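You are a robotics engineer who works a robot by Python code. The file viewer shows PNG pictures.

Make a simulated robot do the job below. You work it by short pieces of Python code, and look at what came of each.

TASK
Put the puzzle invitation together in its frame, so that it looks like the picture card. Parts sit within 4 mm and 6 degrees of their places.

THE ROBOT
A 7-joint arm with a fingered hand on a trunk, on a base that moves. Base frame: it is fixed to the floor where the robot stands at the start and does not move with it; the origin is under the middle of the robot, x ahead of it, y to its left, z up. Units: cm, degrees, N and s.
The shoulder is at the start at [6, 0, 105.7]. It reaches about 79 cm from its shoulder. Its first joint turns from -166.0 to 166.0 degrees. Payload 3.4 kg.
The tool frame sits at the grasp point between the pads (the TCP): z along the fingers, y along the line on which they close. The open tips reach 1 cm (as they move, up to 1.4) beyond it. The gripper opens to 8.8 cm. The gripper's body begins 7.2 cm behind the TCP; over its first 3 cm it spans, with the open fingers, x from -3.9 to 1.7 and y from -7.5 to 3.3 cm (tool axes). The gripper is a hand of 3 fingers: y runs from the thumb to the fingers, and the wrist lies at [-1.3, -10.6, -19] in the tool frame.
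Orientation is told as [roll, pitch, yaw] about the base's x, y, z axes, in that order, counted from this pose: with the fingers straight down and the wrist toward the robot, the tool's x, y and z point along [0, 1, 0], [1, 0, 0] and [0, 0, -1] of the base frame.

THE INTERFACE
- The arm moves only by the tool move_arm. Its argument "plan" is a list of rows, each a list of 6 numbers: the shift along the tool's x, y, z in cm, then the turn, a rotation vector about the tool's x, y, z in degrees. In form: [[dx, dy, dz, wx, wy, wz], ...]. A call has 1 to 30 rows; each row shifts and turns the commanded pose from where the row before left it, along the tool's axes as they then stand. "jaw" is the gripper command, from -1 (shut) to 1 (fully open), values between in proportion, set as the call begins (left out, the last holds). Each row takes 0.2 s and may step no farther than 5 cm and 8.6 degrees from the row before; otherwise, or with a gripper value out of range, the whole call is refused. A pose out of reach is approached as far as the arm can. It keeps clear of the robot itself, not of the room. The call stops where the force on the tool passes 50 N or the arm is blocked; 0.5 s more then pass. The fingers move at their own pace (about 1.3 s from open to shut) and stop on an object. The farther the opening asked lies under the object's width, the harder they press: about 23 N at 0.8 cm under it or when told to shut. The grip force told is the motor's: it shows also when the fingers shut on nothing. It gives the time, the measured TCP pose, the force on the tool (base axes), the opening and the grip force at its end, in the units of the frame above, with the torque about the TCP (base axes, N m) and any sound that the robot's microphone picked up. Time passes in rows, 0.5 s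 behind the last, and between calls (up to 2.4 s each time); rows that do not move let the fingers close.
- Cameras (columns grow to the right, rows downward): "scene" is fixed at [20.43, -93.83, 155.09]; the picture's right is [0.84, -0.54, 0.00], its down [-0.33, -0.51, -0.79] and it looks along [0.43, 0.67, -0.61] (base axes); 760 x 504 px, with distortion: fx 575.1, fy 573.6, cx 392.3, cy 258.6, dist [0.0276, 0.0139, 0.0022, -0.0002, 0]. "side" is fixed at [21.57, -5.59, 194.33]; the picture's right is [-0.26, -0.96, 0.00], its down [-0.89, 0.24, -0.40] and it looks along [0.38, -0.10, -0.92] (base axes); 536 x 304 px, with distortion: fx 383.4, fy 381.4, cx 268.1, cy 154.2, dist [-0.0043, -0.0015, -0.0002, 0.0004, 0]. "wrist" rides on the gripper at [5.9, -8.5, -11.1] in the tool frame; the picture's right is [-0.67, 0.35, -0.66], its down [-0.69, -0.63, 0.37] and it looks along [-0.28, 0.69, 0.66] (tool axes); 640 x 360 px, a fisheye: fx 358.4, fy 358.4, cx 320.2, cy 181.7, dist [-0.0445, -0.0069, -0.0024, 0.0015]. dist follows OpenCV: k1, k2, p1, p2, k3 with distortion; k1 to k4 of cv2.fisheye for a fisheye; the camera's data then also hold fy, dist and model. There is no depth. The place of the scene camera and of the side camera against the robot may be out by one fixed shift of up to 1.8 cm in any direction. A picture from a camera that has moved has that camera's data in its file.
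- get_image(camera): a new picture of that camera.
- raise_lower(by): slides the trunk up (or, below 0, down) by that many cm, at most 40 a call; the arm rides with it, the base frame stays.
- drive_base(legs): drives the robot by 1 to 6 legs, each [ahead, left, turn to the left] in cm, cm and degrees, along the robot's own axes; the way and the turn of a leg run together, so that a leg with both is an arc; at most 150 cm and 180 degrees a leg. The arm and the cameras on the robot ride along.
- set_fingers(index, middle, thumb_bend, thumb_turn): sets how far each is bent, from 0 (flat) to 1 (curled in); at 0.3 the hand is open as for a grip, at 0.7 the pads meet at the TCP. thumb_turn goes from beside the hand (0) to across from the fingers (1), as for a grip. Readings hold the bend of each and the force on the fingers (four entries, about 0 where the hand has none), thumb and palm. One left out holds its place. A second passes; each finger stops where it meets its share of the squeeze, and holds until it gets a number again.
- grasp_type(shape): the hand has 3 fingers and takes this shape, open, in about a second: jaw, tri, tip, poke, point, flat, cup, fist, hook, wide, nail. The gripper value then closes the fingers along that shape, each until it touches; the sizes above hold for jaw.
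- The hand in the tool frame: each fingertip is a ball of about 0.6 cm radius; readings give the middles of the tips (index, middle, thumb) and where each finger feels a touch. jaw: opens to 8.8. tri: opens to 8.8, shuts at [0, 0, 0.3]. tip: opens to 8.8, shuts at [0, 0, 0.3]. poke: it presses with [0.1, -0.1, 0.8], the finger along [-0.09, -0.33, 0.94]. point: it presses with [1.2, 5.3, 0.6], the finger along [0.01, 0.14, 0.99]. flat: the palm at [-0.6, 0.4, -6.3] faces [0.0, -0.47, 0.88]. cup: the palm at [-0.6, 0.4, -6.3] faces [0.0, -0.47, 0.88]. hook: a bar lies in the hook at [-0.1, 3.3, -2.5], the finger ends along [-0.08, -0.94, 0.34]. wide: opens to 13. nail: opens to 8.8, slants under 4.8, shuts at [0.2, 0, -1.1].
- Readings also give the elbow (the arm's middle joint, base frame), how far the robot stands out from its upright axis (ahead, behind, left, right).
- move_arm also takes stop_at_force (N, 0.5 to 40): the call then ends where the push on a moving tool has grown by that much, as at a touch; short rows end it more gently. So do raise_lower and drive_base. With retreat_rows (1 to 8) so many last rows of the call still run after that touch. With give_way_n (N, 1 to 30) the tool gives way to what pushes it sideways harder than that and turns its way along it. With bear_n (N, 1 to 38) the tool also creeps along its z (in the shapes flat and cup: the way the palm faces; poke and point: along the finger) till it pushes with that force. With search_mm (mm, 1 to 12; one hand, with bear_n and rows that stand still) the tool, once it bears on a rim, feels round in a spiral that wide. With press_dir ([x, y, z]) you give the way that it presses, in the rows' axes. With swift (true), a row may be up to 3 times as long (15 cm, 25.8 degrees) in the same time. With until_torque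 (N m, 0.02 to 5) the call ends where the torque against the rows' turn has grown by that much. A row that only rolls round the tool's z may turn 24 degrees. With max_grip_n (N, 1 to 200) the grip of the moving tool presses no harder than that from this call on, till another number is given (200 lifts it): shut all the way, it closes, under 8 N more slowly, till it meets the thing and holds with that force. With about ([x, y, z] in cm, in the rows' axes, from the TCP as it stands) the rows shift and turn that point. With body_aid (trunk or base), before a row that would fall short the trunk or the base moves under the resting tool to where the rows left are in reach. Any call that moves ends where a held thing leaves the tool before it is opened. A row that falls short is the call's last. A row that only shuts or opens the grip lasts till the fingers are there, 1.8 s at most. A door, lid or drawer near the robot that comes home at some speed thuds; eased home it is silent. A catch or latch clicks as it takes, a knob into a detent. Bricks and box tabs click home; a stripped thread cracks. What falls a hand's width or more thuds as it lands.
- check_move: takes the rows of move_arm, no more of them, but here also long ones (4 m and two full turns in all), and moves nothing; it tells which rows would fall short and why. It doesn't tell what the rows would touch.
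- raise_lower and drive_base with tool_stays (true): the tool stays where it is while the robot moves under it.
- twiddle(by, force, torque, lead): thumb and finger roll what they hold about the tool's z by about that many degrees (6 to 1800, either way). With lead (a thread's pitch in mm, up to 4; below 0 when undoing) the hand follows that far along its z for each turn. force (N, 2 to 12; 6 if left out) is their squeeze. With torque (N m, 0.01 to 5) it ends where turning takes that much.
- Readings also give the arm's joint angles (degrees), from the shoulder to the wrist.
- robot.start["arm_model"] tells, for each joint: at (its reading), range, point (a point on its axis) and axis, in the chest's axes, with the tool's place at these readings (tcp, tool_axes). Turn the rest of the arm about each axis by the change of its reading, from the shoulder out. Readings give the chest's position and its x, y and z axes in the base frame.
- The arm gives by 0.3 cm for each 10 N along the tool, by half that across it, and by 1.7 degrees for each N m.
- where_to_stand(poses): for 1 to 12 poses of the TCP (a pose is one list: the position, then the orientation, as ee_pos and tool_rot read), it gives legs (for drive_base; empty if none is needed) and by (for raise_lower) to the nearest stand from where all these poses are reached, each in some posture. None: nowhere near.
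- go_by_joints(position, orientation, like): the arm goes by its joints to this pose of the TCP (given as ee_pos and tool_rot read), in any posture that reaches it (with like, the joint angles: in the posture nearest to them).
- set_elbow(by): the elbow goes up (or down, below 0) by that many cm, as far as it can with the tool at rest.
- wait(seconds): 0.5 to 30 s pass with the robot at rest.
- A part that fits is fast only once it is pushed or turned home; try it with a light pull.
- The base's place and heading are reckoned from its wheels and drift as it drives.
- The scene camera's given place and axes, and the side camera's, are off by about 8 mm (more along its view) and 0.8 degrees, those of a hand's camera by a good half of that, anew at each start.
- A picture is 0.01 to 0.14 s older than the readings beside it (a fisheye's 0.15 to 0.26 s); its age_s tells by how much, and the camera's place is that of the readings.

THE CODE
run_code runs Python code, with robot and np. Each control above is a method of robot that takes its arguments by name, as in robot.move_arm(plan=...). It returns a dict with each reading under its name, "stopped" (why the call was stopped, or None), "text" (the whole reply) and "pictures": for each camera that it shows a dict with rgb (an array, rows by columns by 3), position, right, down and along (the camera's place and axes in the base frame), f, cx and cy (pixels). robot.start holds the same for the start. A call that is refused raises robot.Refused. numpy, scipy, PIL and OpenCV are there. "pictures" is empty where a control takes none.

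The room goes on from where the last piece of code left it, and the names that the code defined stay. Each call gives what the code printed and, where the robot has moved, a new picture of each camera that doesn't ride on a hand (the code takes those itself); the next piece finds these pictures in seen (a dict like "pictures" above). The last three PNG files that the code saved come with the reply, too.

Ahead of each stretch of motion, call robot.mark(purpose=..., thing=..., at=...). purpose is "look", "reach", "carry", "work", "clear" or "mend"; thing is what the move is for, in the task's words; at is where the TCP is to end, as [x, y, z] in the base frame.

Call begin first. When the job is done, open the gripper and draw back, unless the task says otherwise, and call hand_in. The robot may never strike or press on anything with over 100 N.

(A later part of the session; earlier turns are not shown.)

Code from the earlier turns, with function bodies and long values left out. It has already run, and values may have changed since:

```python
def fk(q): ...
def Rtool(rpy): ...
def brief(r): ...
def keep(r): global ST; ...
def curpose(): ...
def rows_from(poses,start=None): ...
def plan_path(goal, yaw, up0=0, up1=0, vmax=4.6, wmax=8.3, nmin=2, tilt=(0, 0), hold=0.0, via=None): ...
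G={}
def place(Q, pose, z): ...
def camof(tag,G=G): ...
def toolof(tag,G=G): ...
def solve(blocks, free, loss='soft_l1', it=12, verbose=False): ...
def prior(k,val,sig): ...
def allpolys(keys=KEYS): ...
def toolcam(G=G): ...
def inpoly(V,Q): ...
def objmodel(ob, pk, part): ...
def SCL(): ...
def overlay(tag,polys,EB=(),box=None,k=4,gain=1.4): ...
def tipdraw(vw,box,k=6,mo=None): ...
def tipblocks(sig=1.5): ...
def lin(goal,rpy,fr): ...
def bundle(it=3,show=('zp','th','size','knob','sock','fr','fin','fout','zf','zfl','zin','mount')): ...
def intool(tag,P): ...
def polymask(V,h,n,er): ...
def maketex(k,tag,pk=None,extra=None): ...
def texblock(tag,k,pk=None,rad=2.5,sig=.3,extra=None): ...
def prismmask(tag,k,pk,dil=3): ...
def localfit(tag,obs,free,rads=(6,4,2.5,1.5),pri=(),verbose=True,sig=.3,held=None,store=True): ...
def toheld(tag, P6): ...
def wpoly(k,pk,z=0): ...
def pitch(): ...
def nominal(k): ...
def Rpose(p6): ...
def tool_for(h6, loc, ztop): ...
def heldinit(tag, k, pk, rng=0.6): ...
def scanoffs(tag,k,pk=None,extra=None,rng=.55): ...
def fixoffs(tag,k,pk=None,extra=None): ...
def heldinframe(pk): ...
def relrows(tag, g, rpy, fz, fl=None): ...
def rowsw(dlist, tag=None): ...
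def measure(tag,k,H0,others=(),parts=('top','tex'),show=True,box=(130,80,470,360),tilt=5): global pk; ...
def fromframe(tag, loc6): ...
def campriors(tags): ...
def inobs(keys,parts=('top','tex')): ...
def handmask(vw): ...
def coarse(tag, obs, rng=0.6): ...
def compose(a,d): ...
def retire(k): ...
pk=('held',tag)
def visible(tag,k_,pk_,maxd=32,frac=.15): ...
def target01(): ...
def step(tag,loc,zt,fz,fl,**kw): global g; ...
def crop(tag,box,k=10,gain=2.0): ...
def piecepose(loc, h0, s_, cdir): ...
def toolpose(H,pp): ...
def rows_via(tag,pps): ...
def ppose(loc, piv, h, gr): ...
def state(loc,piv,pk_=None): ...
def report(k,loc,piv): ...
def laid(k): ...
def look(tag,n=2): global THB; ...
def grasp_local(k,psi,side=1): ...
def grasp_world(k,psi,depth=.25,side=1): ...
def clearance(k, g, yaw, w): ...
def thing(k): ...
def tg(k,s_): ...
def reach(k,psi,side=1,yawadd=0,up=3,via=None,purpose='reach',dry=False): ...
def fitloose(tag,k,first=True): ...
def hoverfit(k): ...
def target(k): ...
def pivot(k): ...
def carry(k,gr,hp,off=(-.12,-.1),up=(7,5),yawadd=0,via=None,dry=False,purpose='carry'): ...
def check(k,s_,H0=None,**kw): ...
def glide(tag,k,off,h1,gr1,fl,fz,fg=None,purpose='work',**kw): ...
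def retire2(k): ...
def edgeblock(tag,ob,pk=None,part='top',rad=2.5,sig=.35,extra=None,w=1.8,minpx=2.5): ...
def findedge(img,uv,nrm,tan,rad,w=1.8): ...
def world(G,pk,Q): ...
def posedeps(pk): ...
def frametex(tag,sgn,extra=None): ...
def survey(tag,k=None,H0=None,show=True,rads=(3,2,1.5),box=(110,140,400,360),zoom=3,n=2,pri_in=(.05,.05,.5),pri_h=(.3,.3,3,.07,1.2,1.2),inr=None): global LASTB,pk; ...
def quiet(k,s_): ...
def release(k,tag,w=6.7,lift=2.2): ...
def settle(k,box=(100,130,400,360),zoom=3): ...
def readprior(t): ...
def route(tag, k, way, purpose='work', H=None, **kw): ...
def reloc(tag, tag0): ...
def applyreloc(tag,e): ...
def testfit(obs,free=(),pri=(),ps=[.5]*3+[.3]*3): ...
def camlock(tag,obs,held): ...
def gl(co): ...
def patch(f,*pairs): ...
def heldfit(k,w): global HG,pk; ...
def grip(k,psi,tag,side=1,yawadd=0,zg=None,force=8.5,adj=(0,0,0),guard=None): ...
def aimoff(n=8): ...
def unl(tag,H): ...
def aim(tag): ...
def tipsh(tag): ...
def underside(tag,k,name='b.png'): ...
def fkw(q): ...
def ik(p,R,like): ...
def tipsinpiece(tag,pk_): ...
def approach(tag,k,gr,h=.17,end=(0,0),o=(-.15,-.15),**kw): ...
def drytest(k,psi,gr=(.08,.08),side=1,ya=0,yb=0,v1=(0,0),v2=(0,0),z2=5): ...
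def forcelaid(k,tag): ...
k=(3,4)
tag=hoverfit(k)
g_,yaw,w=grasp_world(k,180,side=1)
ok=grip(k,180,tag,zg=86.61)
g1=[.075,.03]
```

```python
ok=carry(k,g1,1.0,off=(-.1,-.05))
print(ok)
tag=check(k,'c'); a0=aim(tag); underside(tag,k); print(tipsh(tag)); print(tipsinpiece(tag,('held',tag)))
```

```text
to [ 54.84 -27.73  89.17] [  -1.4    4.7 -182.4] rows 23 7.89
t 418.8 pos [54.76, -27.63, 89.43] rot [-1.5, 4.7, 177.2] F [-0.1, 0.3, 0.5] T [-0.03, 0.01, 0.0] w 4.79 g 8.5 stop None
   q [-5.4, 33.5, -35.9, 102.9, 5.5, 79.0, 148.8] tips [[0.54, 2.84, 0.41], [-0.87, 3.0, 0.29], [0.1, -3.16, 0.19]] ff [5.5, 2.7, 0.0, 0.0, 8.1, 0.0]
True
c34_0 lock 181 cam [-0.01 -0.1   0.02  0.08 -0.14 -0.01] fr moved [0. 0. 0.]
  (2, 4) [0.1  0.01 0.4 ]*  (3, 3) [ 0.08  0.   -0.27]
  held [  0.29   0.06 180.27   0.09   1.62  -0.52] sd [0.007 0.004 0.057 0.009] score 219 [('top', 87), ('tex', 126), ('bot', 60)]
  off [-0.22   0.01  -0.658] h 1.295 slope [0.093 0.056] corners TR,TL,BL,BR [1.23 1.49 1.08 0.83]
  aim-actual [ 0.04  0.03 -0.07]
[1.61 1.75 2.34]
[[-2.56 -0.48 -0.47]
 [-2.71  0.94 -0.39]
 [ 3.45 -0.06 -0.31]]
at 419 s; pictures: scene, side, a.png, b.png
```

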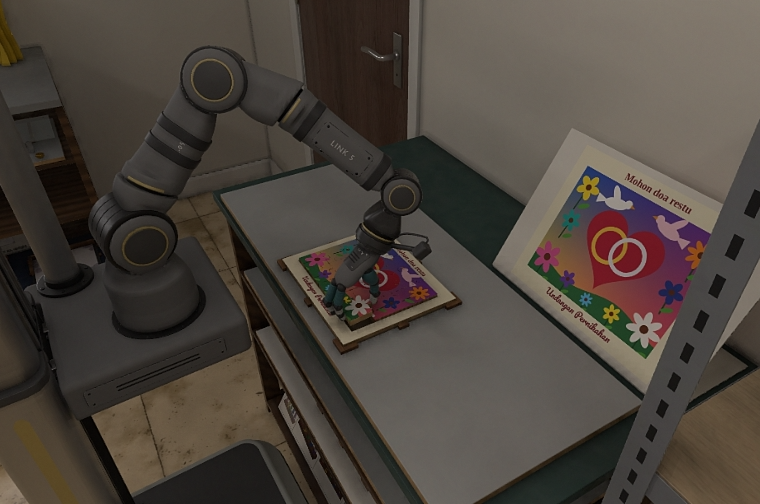

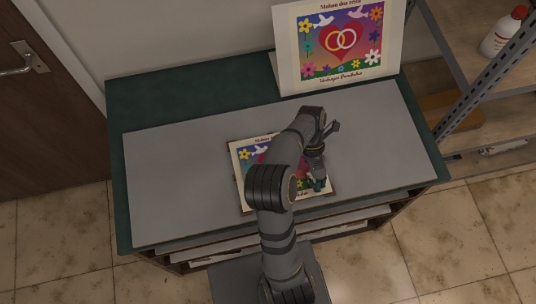

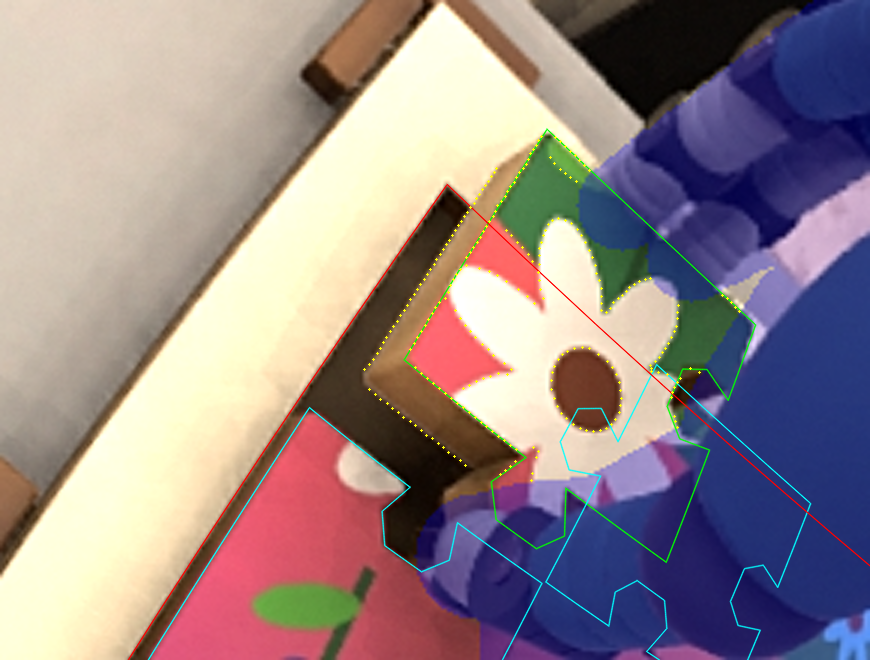

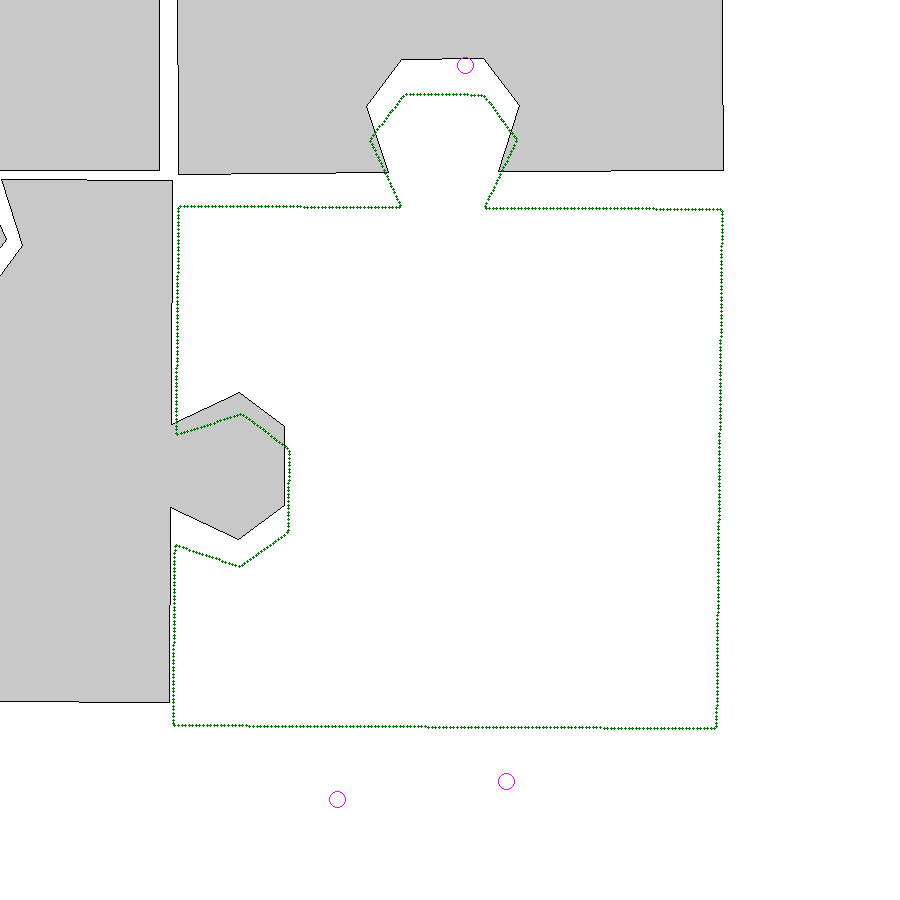

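```python
HU=G['held',tag].copy()
print(target(k)-nominal(k), pivot(k))
g1=[.07,.035]
r=approach(tag,k,g1,h=.25,end=(0,0),o=(-.1,-.02),a0=np.array(a0)*.5)
tag=check(k,'d',H0=HU,pri_h=(.3,.3,3,.01,2,3)); a0=aim(tag); underside(tag,k); print(tipsh(tag))
```

```text
[0.08435079 0.00101699 0.03418448] [0.3972621  1.81881556]
t 420.3 pos [55.04, -27.91, 88.42] rot [-0.2, 3.3, 178.0] F [-0.1, 0.7, 0.4] T [-0.02, 0.0, 0.0] w 4.79 g 8.6 stop None
   q [-5.7, 36.3, -35.3, 101.6, 5.3, 78.7, 149.6] tips [[0.54, 2.84, 0.41], [-0.87, 3.0, 0.29], [0.1, -3.16, 0.19]] ff [5.5, 2.8, 0.0, 0.0, 8.1, 0.1]
d34_0 lock 268 cam [ 0.06  0.06  0.    0.09 -0.07 -0.  ] fr moved [0. 0. 0.]
  (2, 4) [0.12 0.01 0.26]  (3, 3) [ 0.08  0.   -0.27]
  held [  0.3    0.06 180.29   0.09   1.79  -0.4 ] sd [0.006 0.004 0.059 0.008] score 176 [('top', 86), ('tex', 126), ('bot', 8)]
  off [ 0.069 -0.057  0.196] h 0.234 slope [0.066 0.036] corners TR,TL,BL,BR [ 0.2   0.37  0.08 -0.09]
  aim-actual [-0.06  0.08 -0.02]
[0.68 0.79 1.25]
at 420 s; pictures: scene, side, a.png, b.png
```

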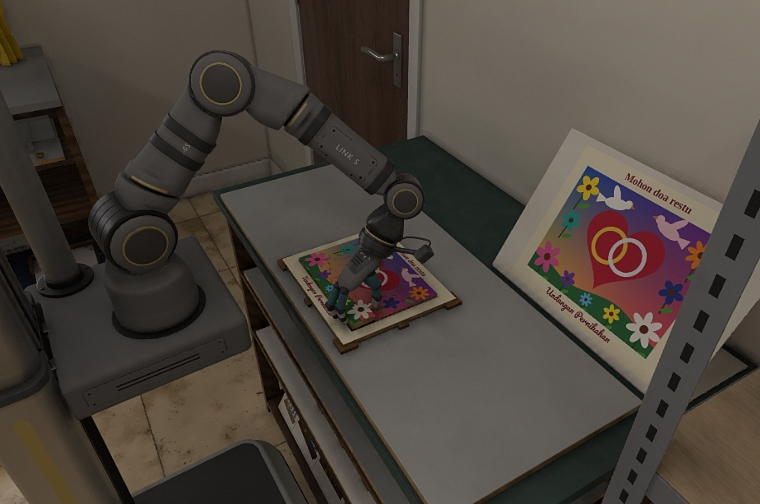

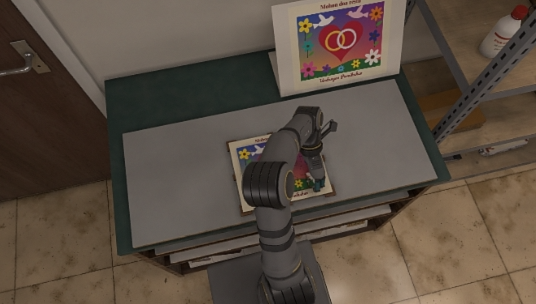

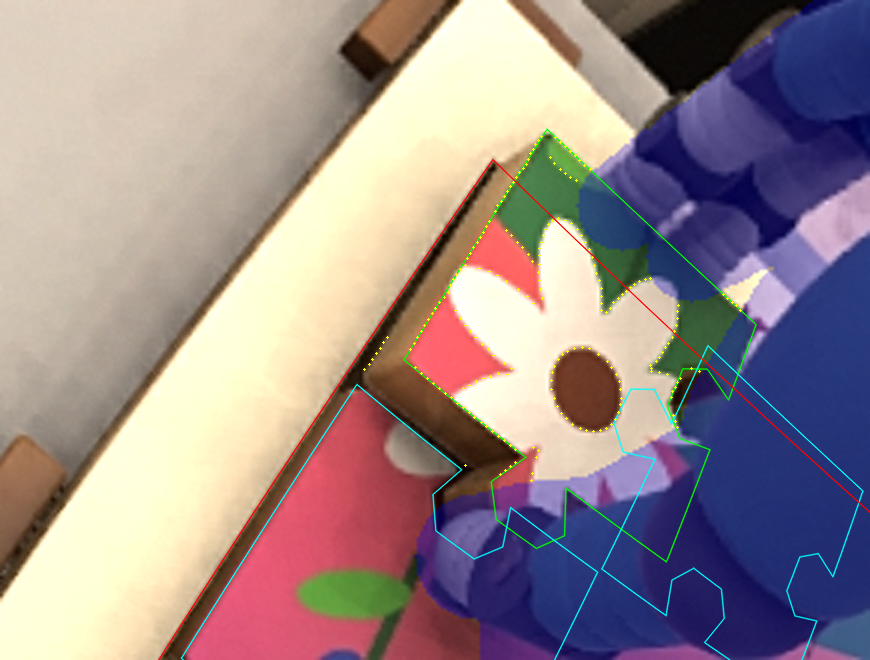

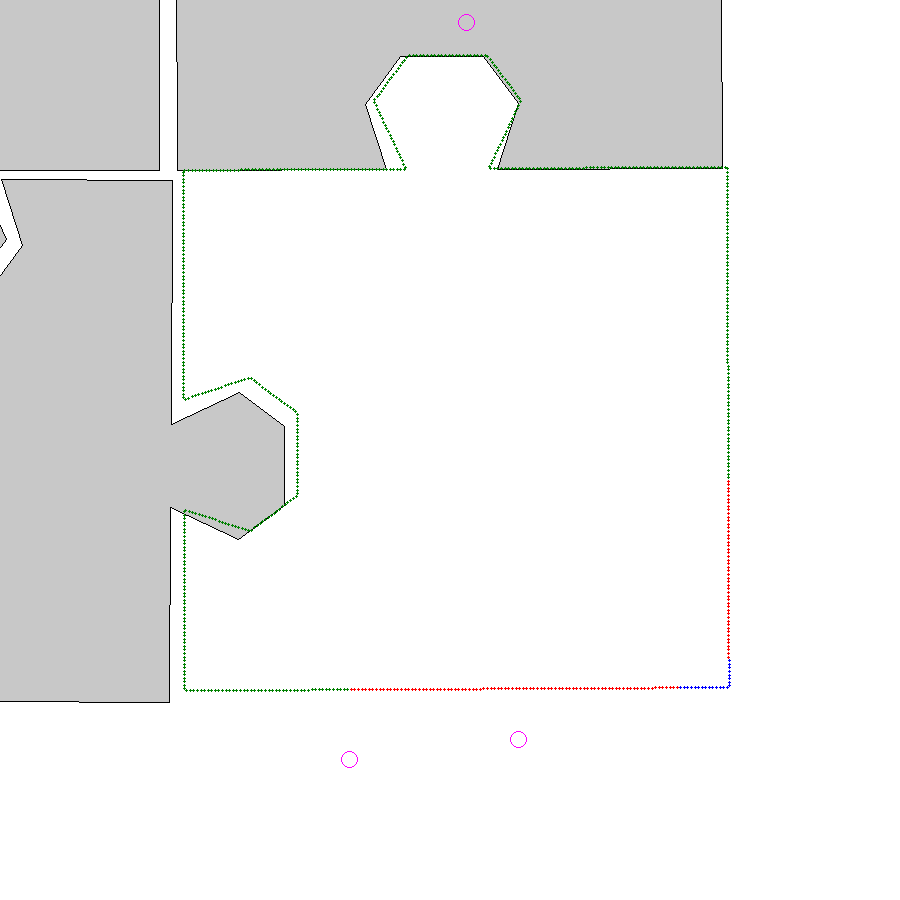

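```python
HU=G['held',tag].copy()
g2=[.06,.03]
r=route(tag,k,[(0.01,-0.01,.19,g2),(-0.015,0,.10,g2)],a0=np.array(a0)*.6,stop_at_force=3.5)
tag=check(k,'e',H0=HU,pri_h=(.3,.3,3,.01,2,3)); a0=aim(tag); underside(tag,k); print(tipsh(tag))
```

```text
t 421.5 pos [54.98, -27.75, 88.24] rot [0.2, 3.0, 178.0] F [-0.4, -0.3, -0.2] T [-0.01, 0.03, 0.0] w 4.79 g 8.0 stop None
   q [-6.0, 36.6, -35.4, 101.6, 5.2, 78.5, 150.0] tips [[0.54, 2.84, 0.41], [-0.87, 3.0, 0.29], [0.1, -3.16, 0.19]] ff [5.4, 2.8, 0.0, 0.1, 8.1, 0.1]
e34_0 lock 262 cam [ 0.09  0.01  0.04  0.04 -0.05 -0.02] fr moved [0. 0. 0.]
  (2, 4) [0.12 0.01 0.31]
  held [  0.31   0.05 180.3    0.08   1.88  -0.34] sd [0.006 0.004 0.06  0.008] score 171 [('top', 86), ('tex', 125)]
  off [ 0.031 -0.033  0.228] h 0.08 slope [0.06 0.03] corners TR,TL,BL,BR [ 0.06  0.2  -0.06 -0.2 ]
  aim-actual [-0.09  0.07  0.  ]
[0.56 0.67 1.1 ]
at 422 s; pictures: scene, side, a.png, b.png
```

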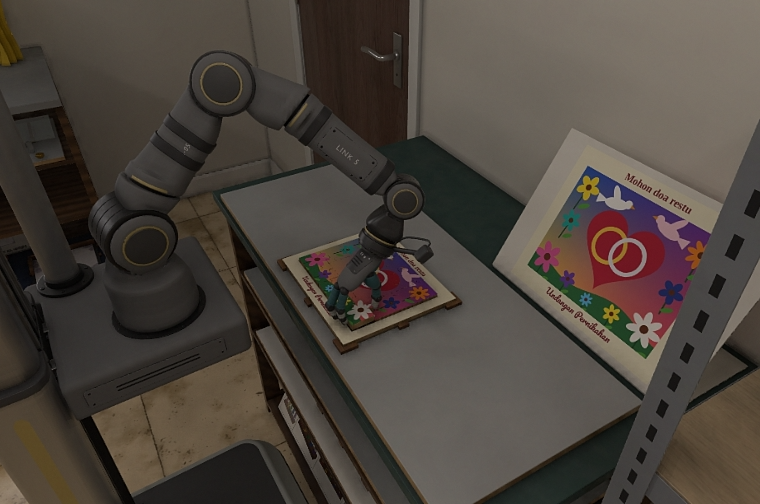

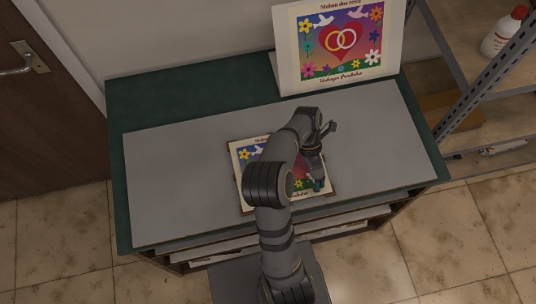

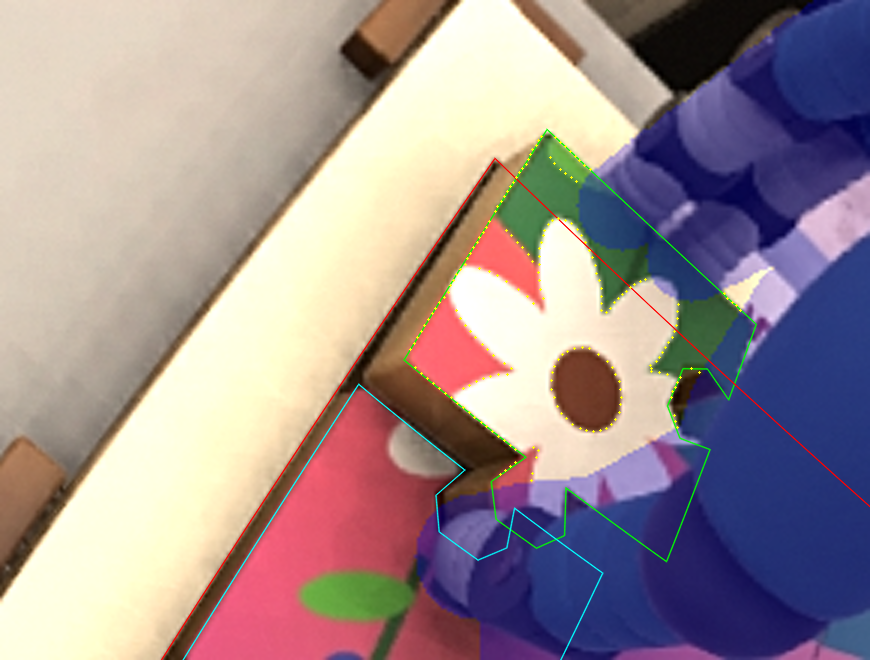

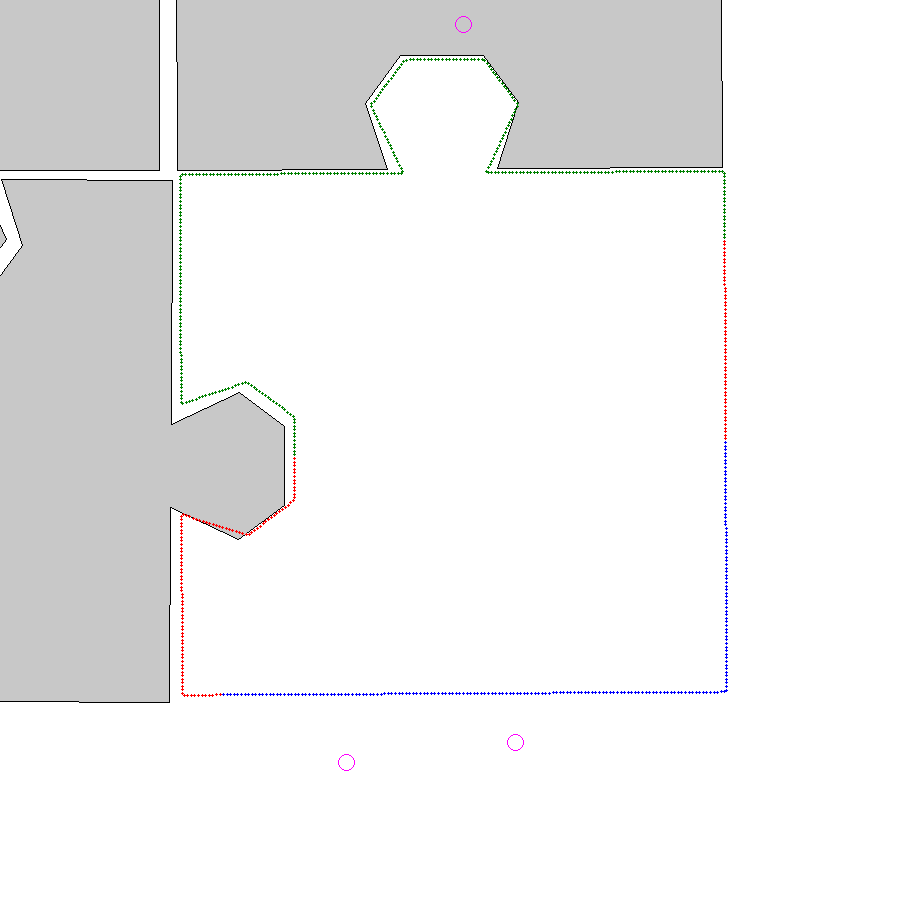

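```python
HU=G['held',tag].copy()
r=route(tag,k,[(-0.02,0.005,.06,g2),(-0.02,0.005,-.05,[.055,.028]),(-0.015,0.005,-.2,[.05,.025])],a0=np.array(a0)*.9,stop_at_force=3)
tag=check(k,'f',H0=HU,pri_h=(.3,.3,3,.01,2,3)); a0=aim(tag); underside(tag,k); print(tipsh(tag))
```

```text
t 422.9 pos [55.03, -27.82, 88.06] rot [0.4, 2.4, 177.6] F [0.0, 0.7, 0.3] T [0.01, 0.01, -0.03] w 4.79 g 8.4 stop None
   q [-5.9, 37.6, -35.3, 101.0, 5.4, 78.9, 150.5] tips [[0.54, 2.84, 0.41], [-0.87, 3.0, 0.29], [0.1, -3.16, 0.19]] ff [5.5, 2.8, 0.0, 0.0, 8.3, 0.0]
f34_0 lock 253 cam [ 0.08  0.05 -0.07  0.03 -0.03 -0.02] fr moved [0. 0. 0.]
  (2, 4) [0.13 0.01 0.35]
  held [  0.31   0.05 180.3    0.07   1.89  -0.28] sd [0.006 0.004 0.06  0.008] score 172 [('top', 86), ('tex', 125)]
  off [ 0.069 -0.015 -0.232] h -0.192 slope [0.047 0.026] corners TR,TL,BL,BR [-0.21 -0.1  -0.3  -0.42]
  aim-actual [-0.09  0.03 -0.01]
[0.34 0.44 0.81]
at 423 s; pictures: scene, side, a.png, b.png
```

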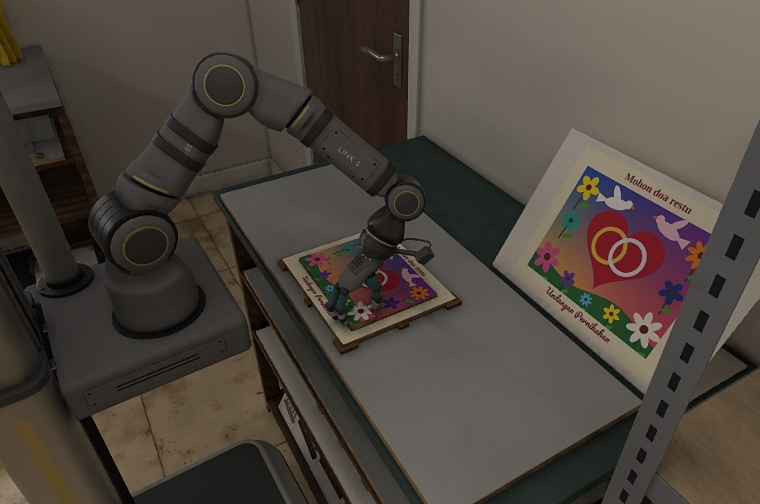

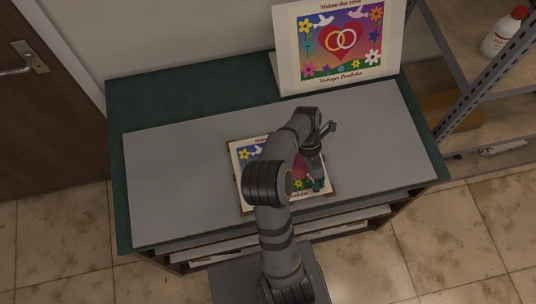

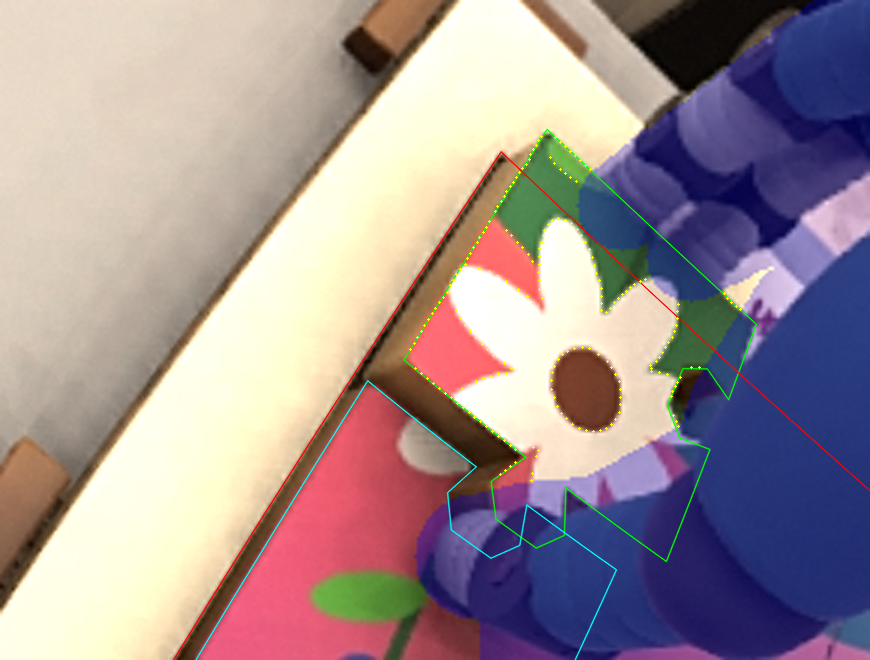

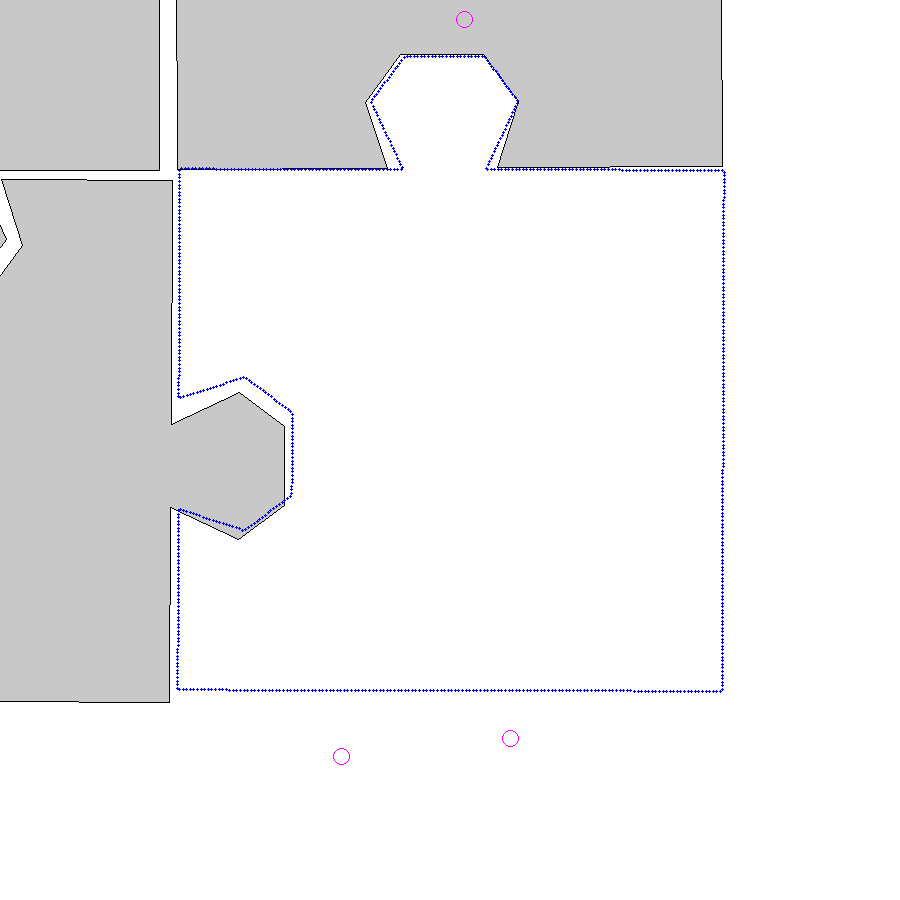

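```python
tag=release(k,tag,w=6.5)
```

```text
t 425.7 pos [54.87, -27.87, 90.24] rot [-0.1, 0.3, 177.5] F [0.0, 1.2, 0.0] T [-0.01, -0.01, 0.02] w 6.55 g 0.0 stop None
   q [-6.1, 36.4, -36.0, 98.7, 4.1, 84.4, 150.2] tips [[0.49, 3.84, 0.39], [-0.89, 3.78, 0.35], [0.02, -3.89, 0.19]] ff [0.0, 0.0, 0.1, 0.1, 0.1, 0.0]
r34_0 lock 271 cam [ 0.12  0.09  0.01  0.07 -0.09  0.03] fr moved [0. 0. 0.]
  (2, 4) [0.13 0.01 0.13]  (3, 3) [ 0.13  0.01 -0.27]*
  held [   0.26    0.03 -179.42   -3.09   -0.09    0.08] sd [0.01  0.006 0.069 0.017] score 192 [('top', 88), ('tex', 137)]
  top corners over laid level [0.02 0.03 0.01 0.  ] off nominal [0.08 0.   0.05]
  LAID
r34_0 lock 526 cam [0.14 0.09 0.01 0.05 0.02 0.03] fr moved [0. 0. 0.]
  (2, 4) [0.14 0.01 0.17]  (3, 3) [ 0.14  0.01 -0.46]  (3, 4) [0.08 0.01 0.1 ]
at 426 s; pictures: scene, side, a.png
```

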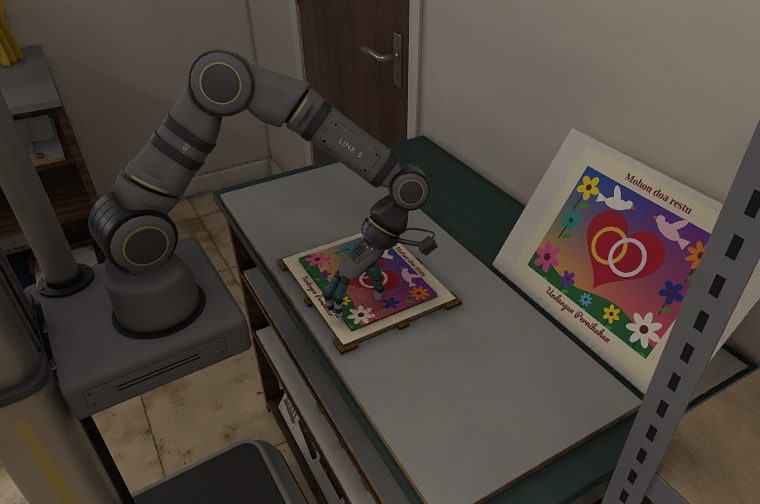

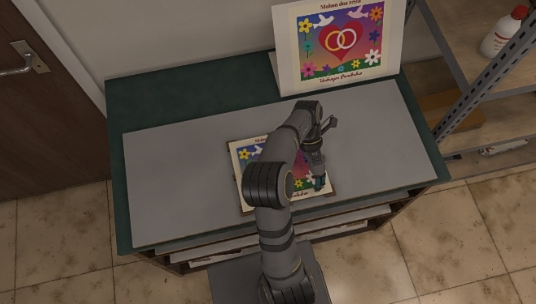

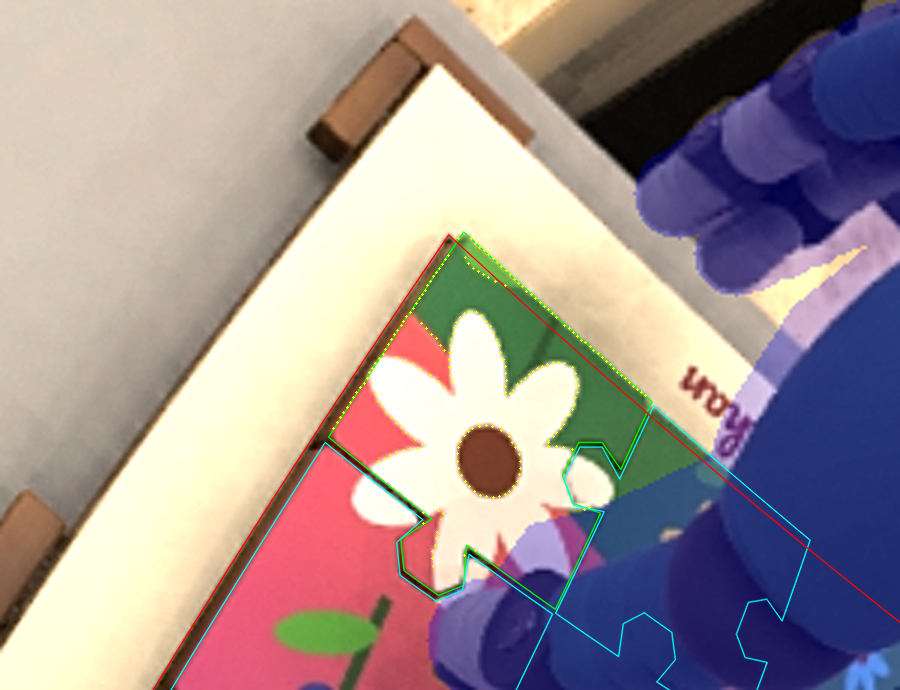

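```python
import cv2
from PIL import Image
_im=robot.get_image(camera='wrist')['pictures']['wrist']['rgb']
def _proj(P,pos,yaw):
    R_=Rtool([0,0,yaw]); c_=np.array(pos)+R_@np.array([5.9,-8.5,-11.1])
    A_=np.array([[-.67,.35,-.66],[-.69,-.63,.37],[-.28,.69,.66]])@R_.T
    q_=(P-c_)@A_.T; r_=np.hypot(q_[:,0],q_[:,1]); th=np.arctan2(r_,q_[:,2]); td=th*(1-.0445*th**2-.0069*th**4)
    return np.c_[320.2+358.4*td*q_[:,0]/r_,181.7+358.4*td*q_[:,1]/r_]
_C=np.array([place(np.array(c_),G['fr'],87.14) for c_ in [(8.8,11.5),(8.8,-11.5),(-8.8,-11.5),(-8.8,11.5)]])
_o=_im.copy()
for (pos,yaw),col in zip([((50,-8,106),-90),((48,-10,108),-90),((50,-12,106),-90),((52,-6,106),-110),((55,-6,106),-120)],[(255,0,0),(0,255,0),(0,0,255),(255,255,0),(0,255,255)]):
    u_=_proj(_C,pos,yaw); print(pos,yaw,np.round(u_).tolist()); cv2.polylines(_o,[u_.astype(np.int32)],True,col,1)
Image.fromarray(_o).resize((1280,720)).save('a.png')
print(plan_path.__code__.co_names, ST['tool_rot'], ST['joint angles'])
```

```text
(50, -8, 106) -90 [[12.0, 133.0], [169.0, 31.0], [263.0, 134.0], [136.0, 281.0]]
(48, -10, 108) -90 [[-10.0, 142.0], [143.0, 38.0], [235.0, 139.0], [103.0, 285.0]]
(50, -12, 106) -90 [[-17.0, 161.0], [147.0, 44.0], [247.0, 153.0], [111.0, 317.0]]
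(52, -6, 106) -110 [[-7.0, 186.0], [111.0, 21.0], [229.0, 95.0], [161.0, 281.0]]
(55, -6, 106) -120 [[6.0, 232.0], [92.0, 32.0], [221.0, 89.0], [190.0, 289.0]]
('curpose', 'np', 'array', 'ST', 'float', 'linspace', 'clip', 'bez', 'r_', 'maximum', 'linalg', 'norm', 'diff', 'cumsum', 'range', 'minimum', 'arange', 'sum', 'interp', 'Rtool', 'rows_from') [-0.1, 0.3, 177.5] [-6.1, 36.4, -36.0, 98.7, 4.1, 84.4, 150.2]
at 426 s; pictures: a.png
```

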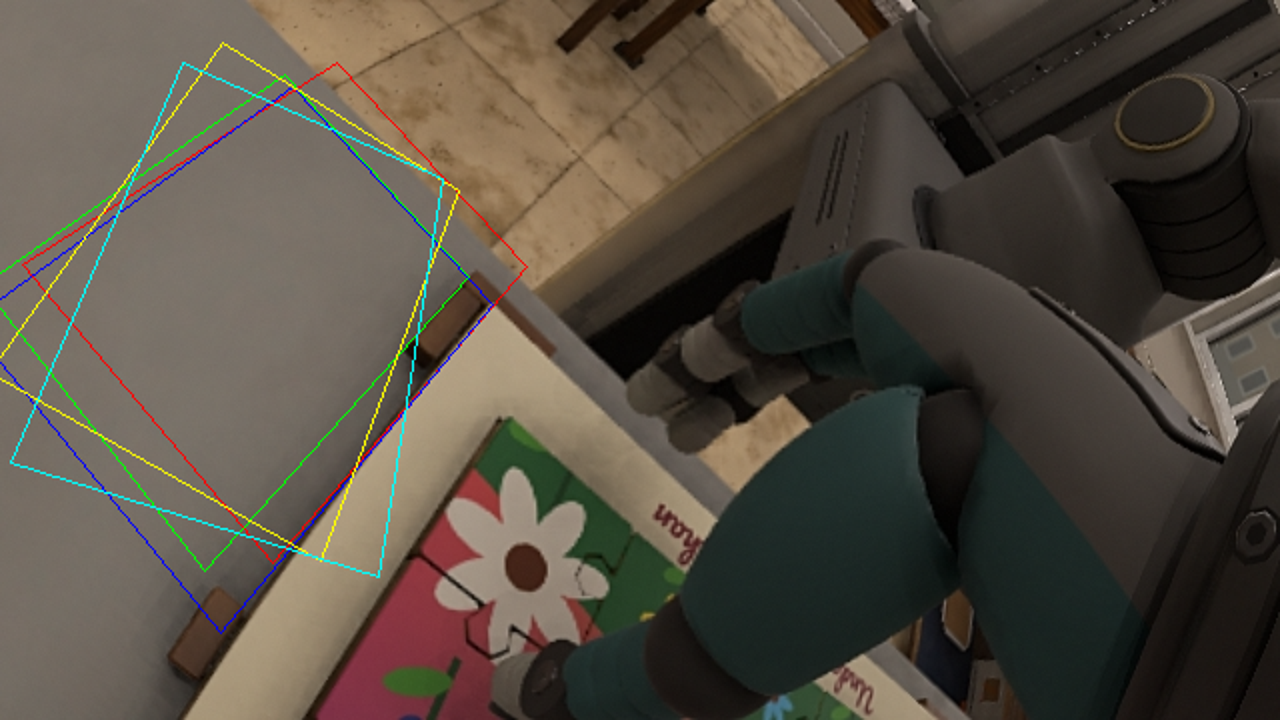

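```python
_p0,_R=curpose(); _y0=ST['tool_rot'][2]-360; _goal=np.array([52,-7.,106]); _n=14
_P=[]
for t_ in np.linspace(0,1,_n+1)[1:]:
    s_=t_*t_*(3-2*t_)*.6+t_*.4
    xy=_p0[:2]+(_goal[:2]-_p0[:2])*s_**1.4; z_=_p0[2]+(_goal[2]-_p0[2])*(1-(1-s_)**1.6)
    _P.append((np.r_[xy,z_],Rtool([0,0,_y0+(-90-_y0)*s_])))
_rows=np.array(rows_from(_P)); print(np.linalg.norm(_rows[:,:3],axis=1).max(),np.linalg.norm(_rows[:,3:],axis=1).max())
_t=robot.check_move(plan=_rows.tolist())['text']; print(_t)
if _t.startswith('every row') and np.linalg.norm(_rows[:,3:],axis=1).max()<8.6:
    robot.mark(purpose='clear',thing='the finished puzzle invitation in its frame',at=_goal.tolist())
    r=robot.move_arm(plan=_rows.tolist()+[[0]*6]*2,jaw=1); keep(r); brief(r)
    _pic=robot.get_image(camera='wrist')['pictures']['wrist']; _im=_pic['rgb']
    Image.fromarray(_im[:340,:340]).resize((1190,1190),Image.LANCZOS).save('a.png')
```

```text
2.5845353210461663 8.548833819242002
every row is in reach
fingertips at the last pose, as now bent (base frame): [[52.7, -10.7, 105.5], [51.3, -10.7, 105.6], [52.2, -3.0, 105.7]]
t 429.0 pos [52.27, -6.81, 105.87] rot [-0.3, -0.3, -90.0] F [0.5, -0.3, 0.6] T [0.01, 0.02, -0.01] w 8.3 g 0.0 stop None
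   q [-43.6, -11.5, -12.0, 121.3, -33.1, 92.1, 127.4] tips [[0.49, 4.88, 0.17], [-0.87, 4.99, 0.3], [0.02, -5.06, 0.09]] ff [0.0, 0.0, 0.0, 0.0, 0.0, 0.1]
at 429 s; pictures: scene, side, a.png
```

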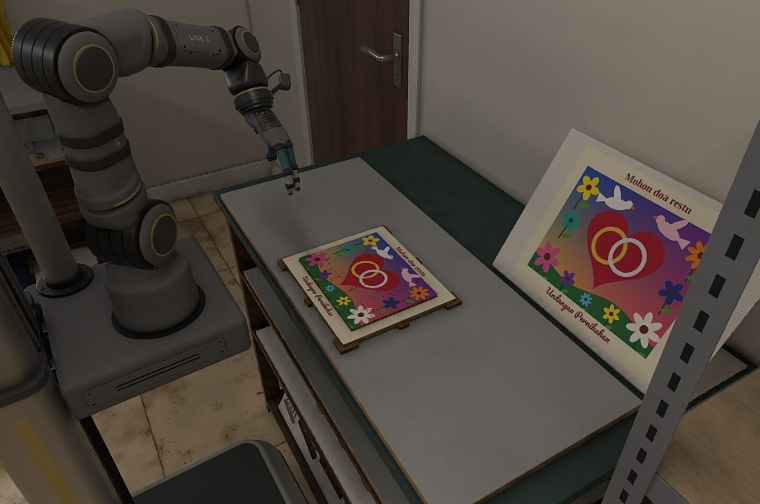

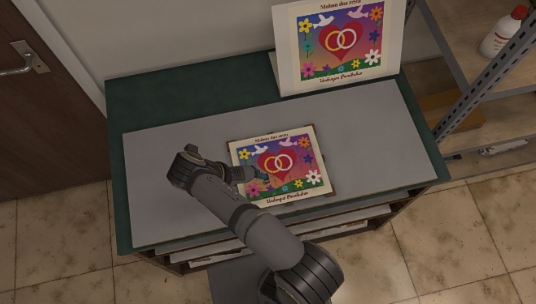

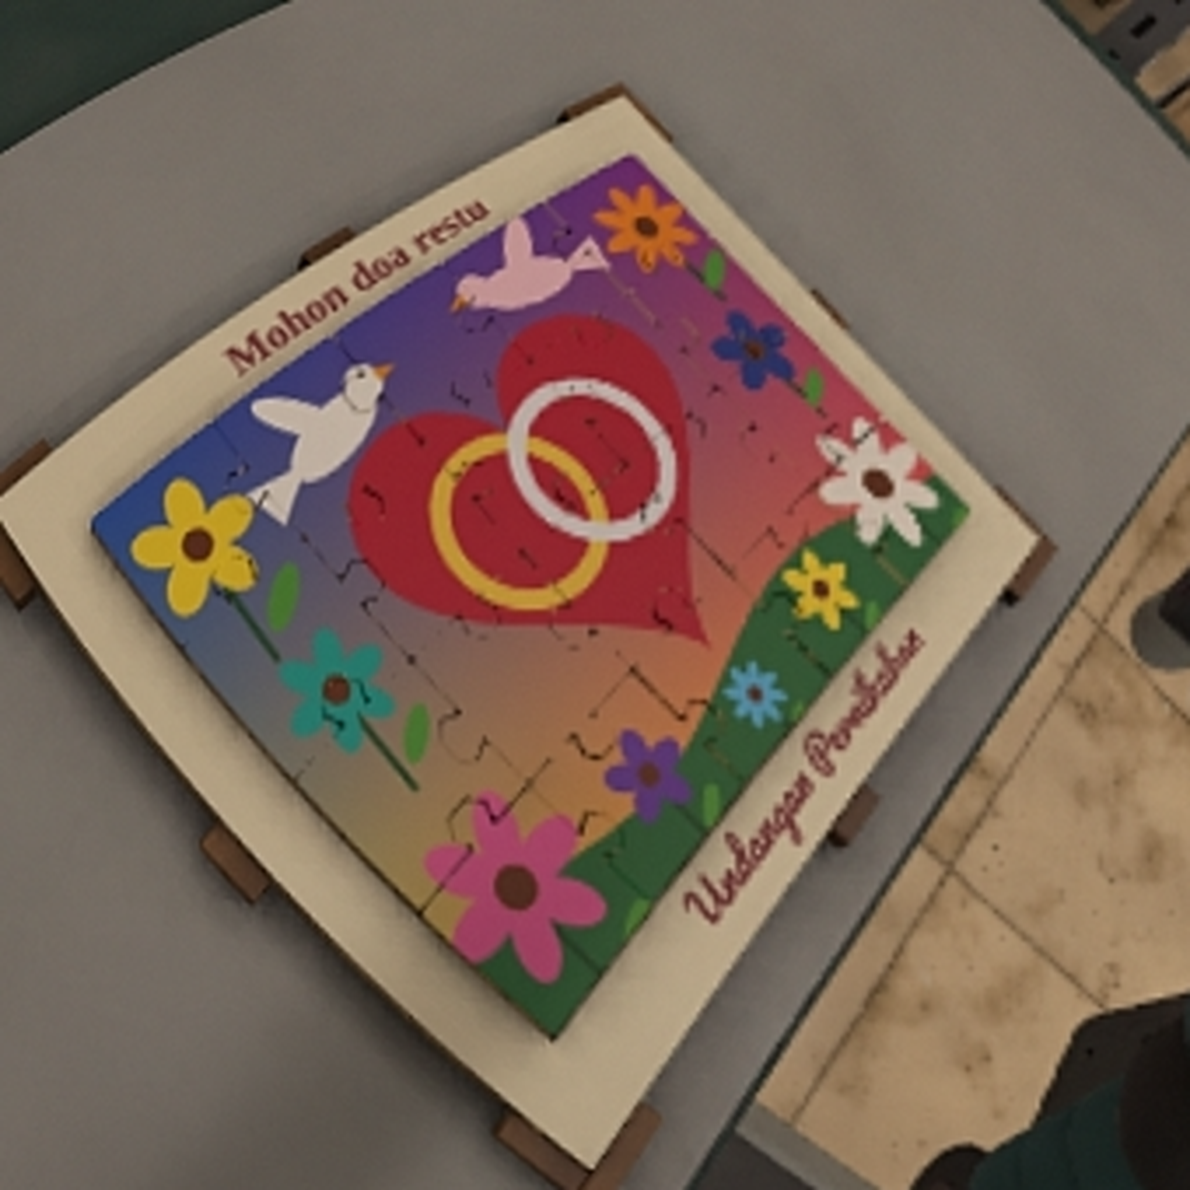

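```python
for r_ in range(4):
    print('  '.join(str(np.round(np.array(G['in',(r_,c_)])-nominal((r_,c_)),2)) for c_ in range(5)))
# rectified top view from the hand camera
def _pj(P,pic):
    A_=np.array([pic['right'],pic['down'],pic['along']]); q_=(P-np.array(pic['position']))@A_.T
    r_=np.hypot(q_[:,0],q_[:,1]); th=np.arctan2(r_,q_[:,2]); td=th*(1-.0445*th**2-.0069*th**4-.0024*th**6+.0015*th**8)
    return np.c_[320.2+358.4*td*q_[:,0]/r_,181.7+358.4*td*q_[:,1]/r_]
_pics=[robot.get_image(camera='wrist')['pictures']['wrist'] for _ in range(4)]
_avg=np.mean([p_['rgb'].astype(np.float32) for p_ in _pics],0)
_s=36; _X,_Y=np.meshgrid(np.linspace(13,-13,26*_s),np.linspace(15.5,-15.5,31*_s),indexing='ij')
_a=np.radians(G['fr'][2]); _W=np.c_[G['fr'][0]+np.cos(_a)*_X.ravel()-np.sin(_a)*_Y.ravel(),G['fr'][1]+np.sin(_a)*_X.ravel()+np.cos(_a)*_Y.ravel(),np.full(_X.size,87.14)]
_u=_pj(_W,_pics[-1]).reshape(*_X.shape,2).astype(np.float32)
Image.fromarray(np.clip(cv2.remap(_avg,_u[...,0],_u[...,1],cv2.INTER_CUBIC)*1.35,0,255).astype(np.uint8)).save('a.png')
_sd=seen['side']['rgb']; _sc=seen['scene']['rgb']
Image.fromarray(np.clip(_sc[120:400,480:760]*1.5,0,255).astype(np.uint8)).resize((840,840),Image.LANCZOS).save('b.png')
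_s0=robot.start['pictures']
Image.fromarray(np.vstack([np.hstack([_s0['scene']['rgb'],_sc]),np.pad(np.hstack([_s0['side']['rgb'],_sd]),((0,0),(0,448),(0,0)))])).save('c.png')
```

```text
[0.01 0.05 0.08]  [ 0.06  0.09 -0.21]  [0.04 0.1  0.34]  [0.04 0.14 0.19]  [0.02 0.17 0.2 ]
[ 0.02  0.03 -0.03]  [0.08 0.06 0.32]  [ 0.06  0.07 -0.06]  [ 0.02  0.1  -0.04]  [0.04 0.1  0.39]
[ 0.12 -0.04  0.39]  [0.13 0.03 0.2 ]  [ 0.14 -0.    0.02]  [0.11 0.1  0.  ]  [0.14 0.01 0.17]
[ 0.11  0.   -0.27]  [ 0.14  0.06 -0.03]  [ 0.13  0.03 -0.97]  [ 0.14  0.01 -0.46]  [0.08 0.01 0.1 ]
at 429 s; pictures: a.png, b.png, c.png
```

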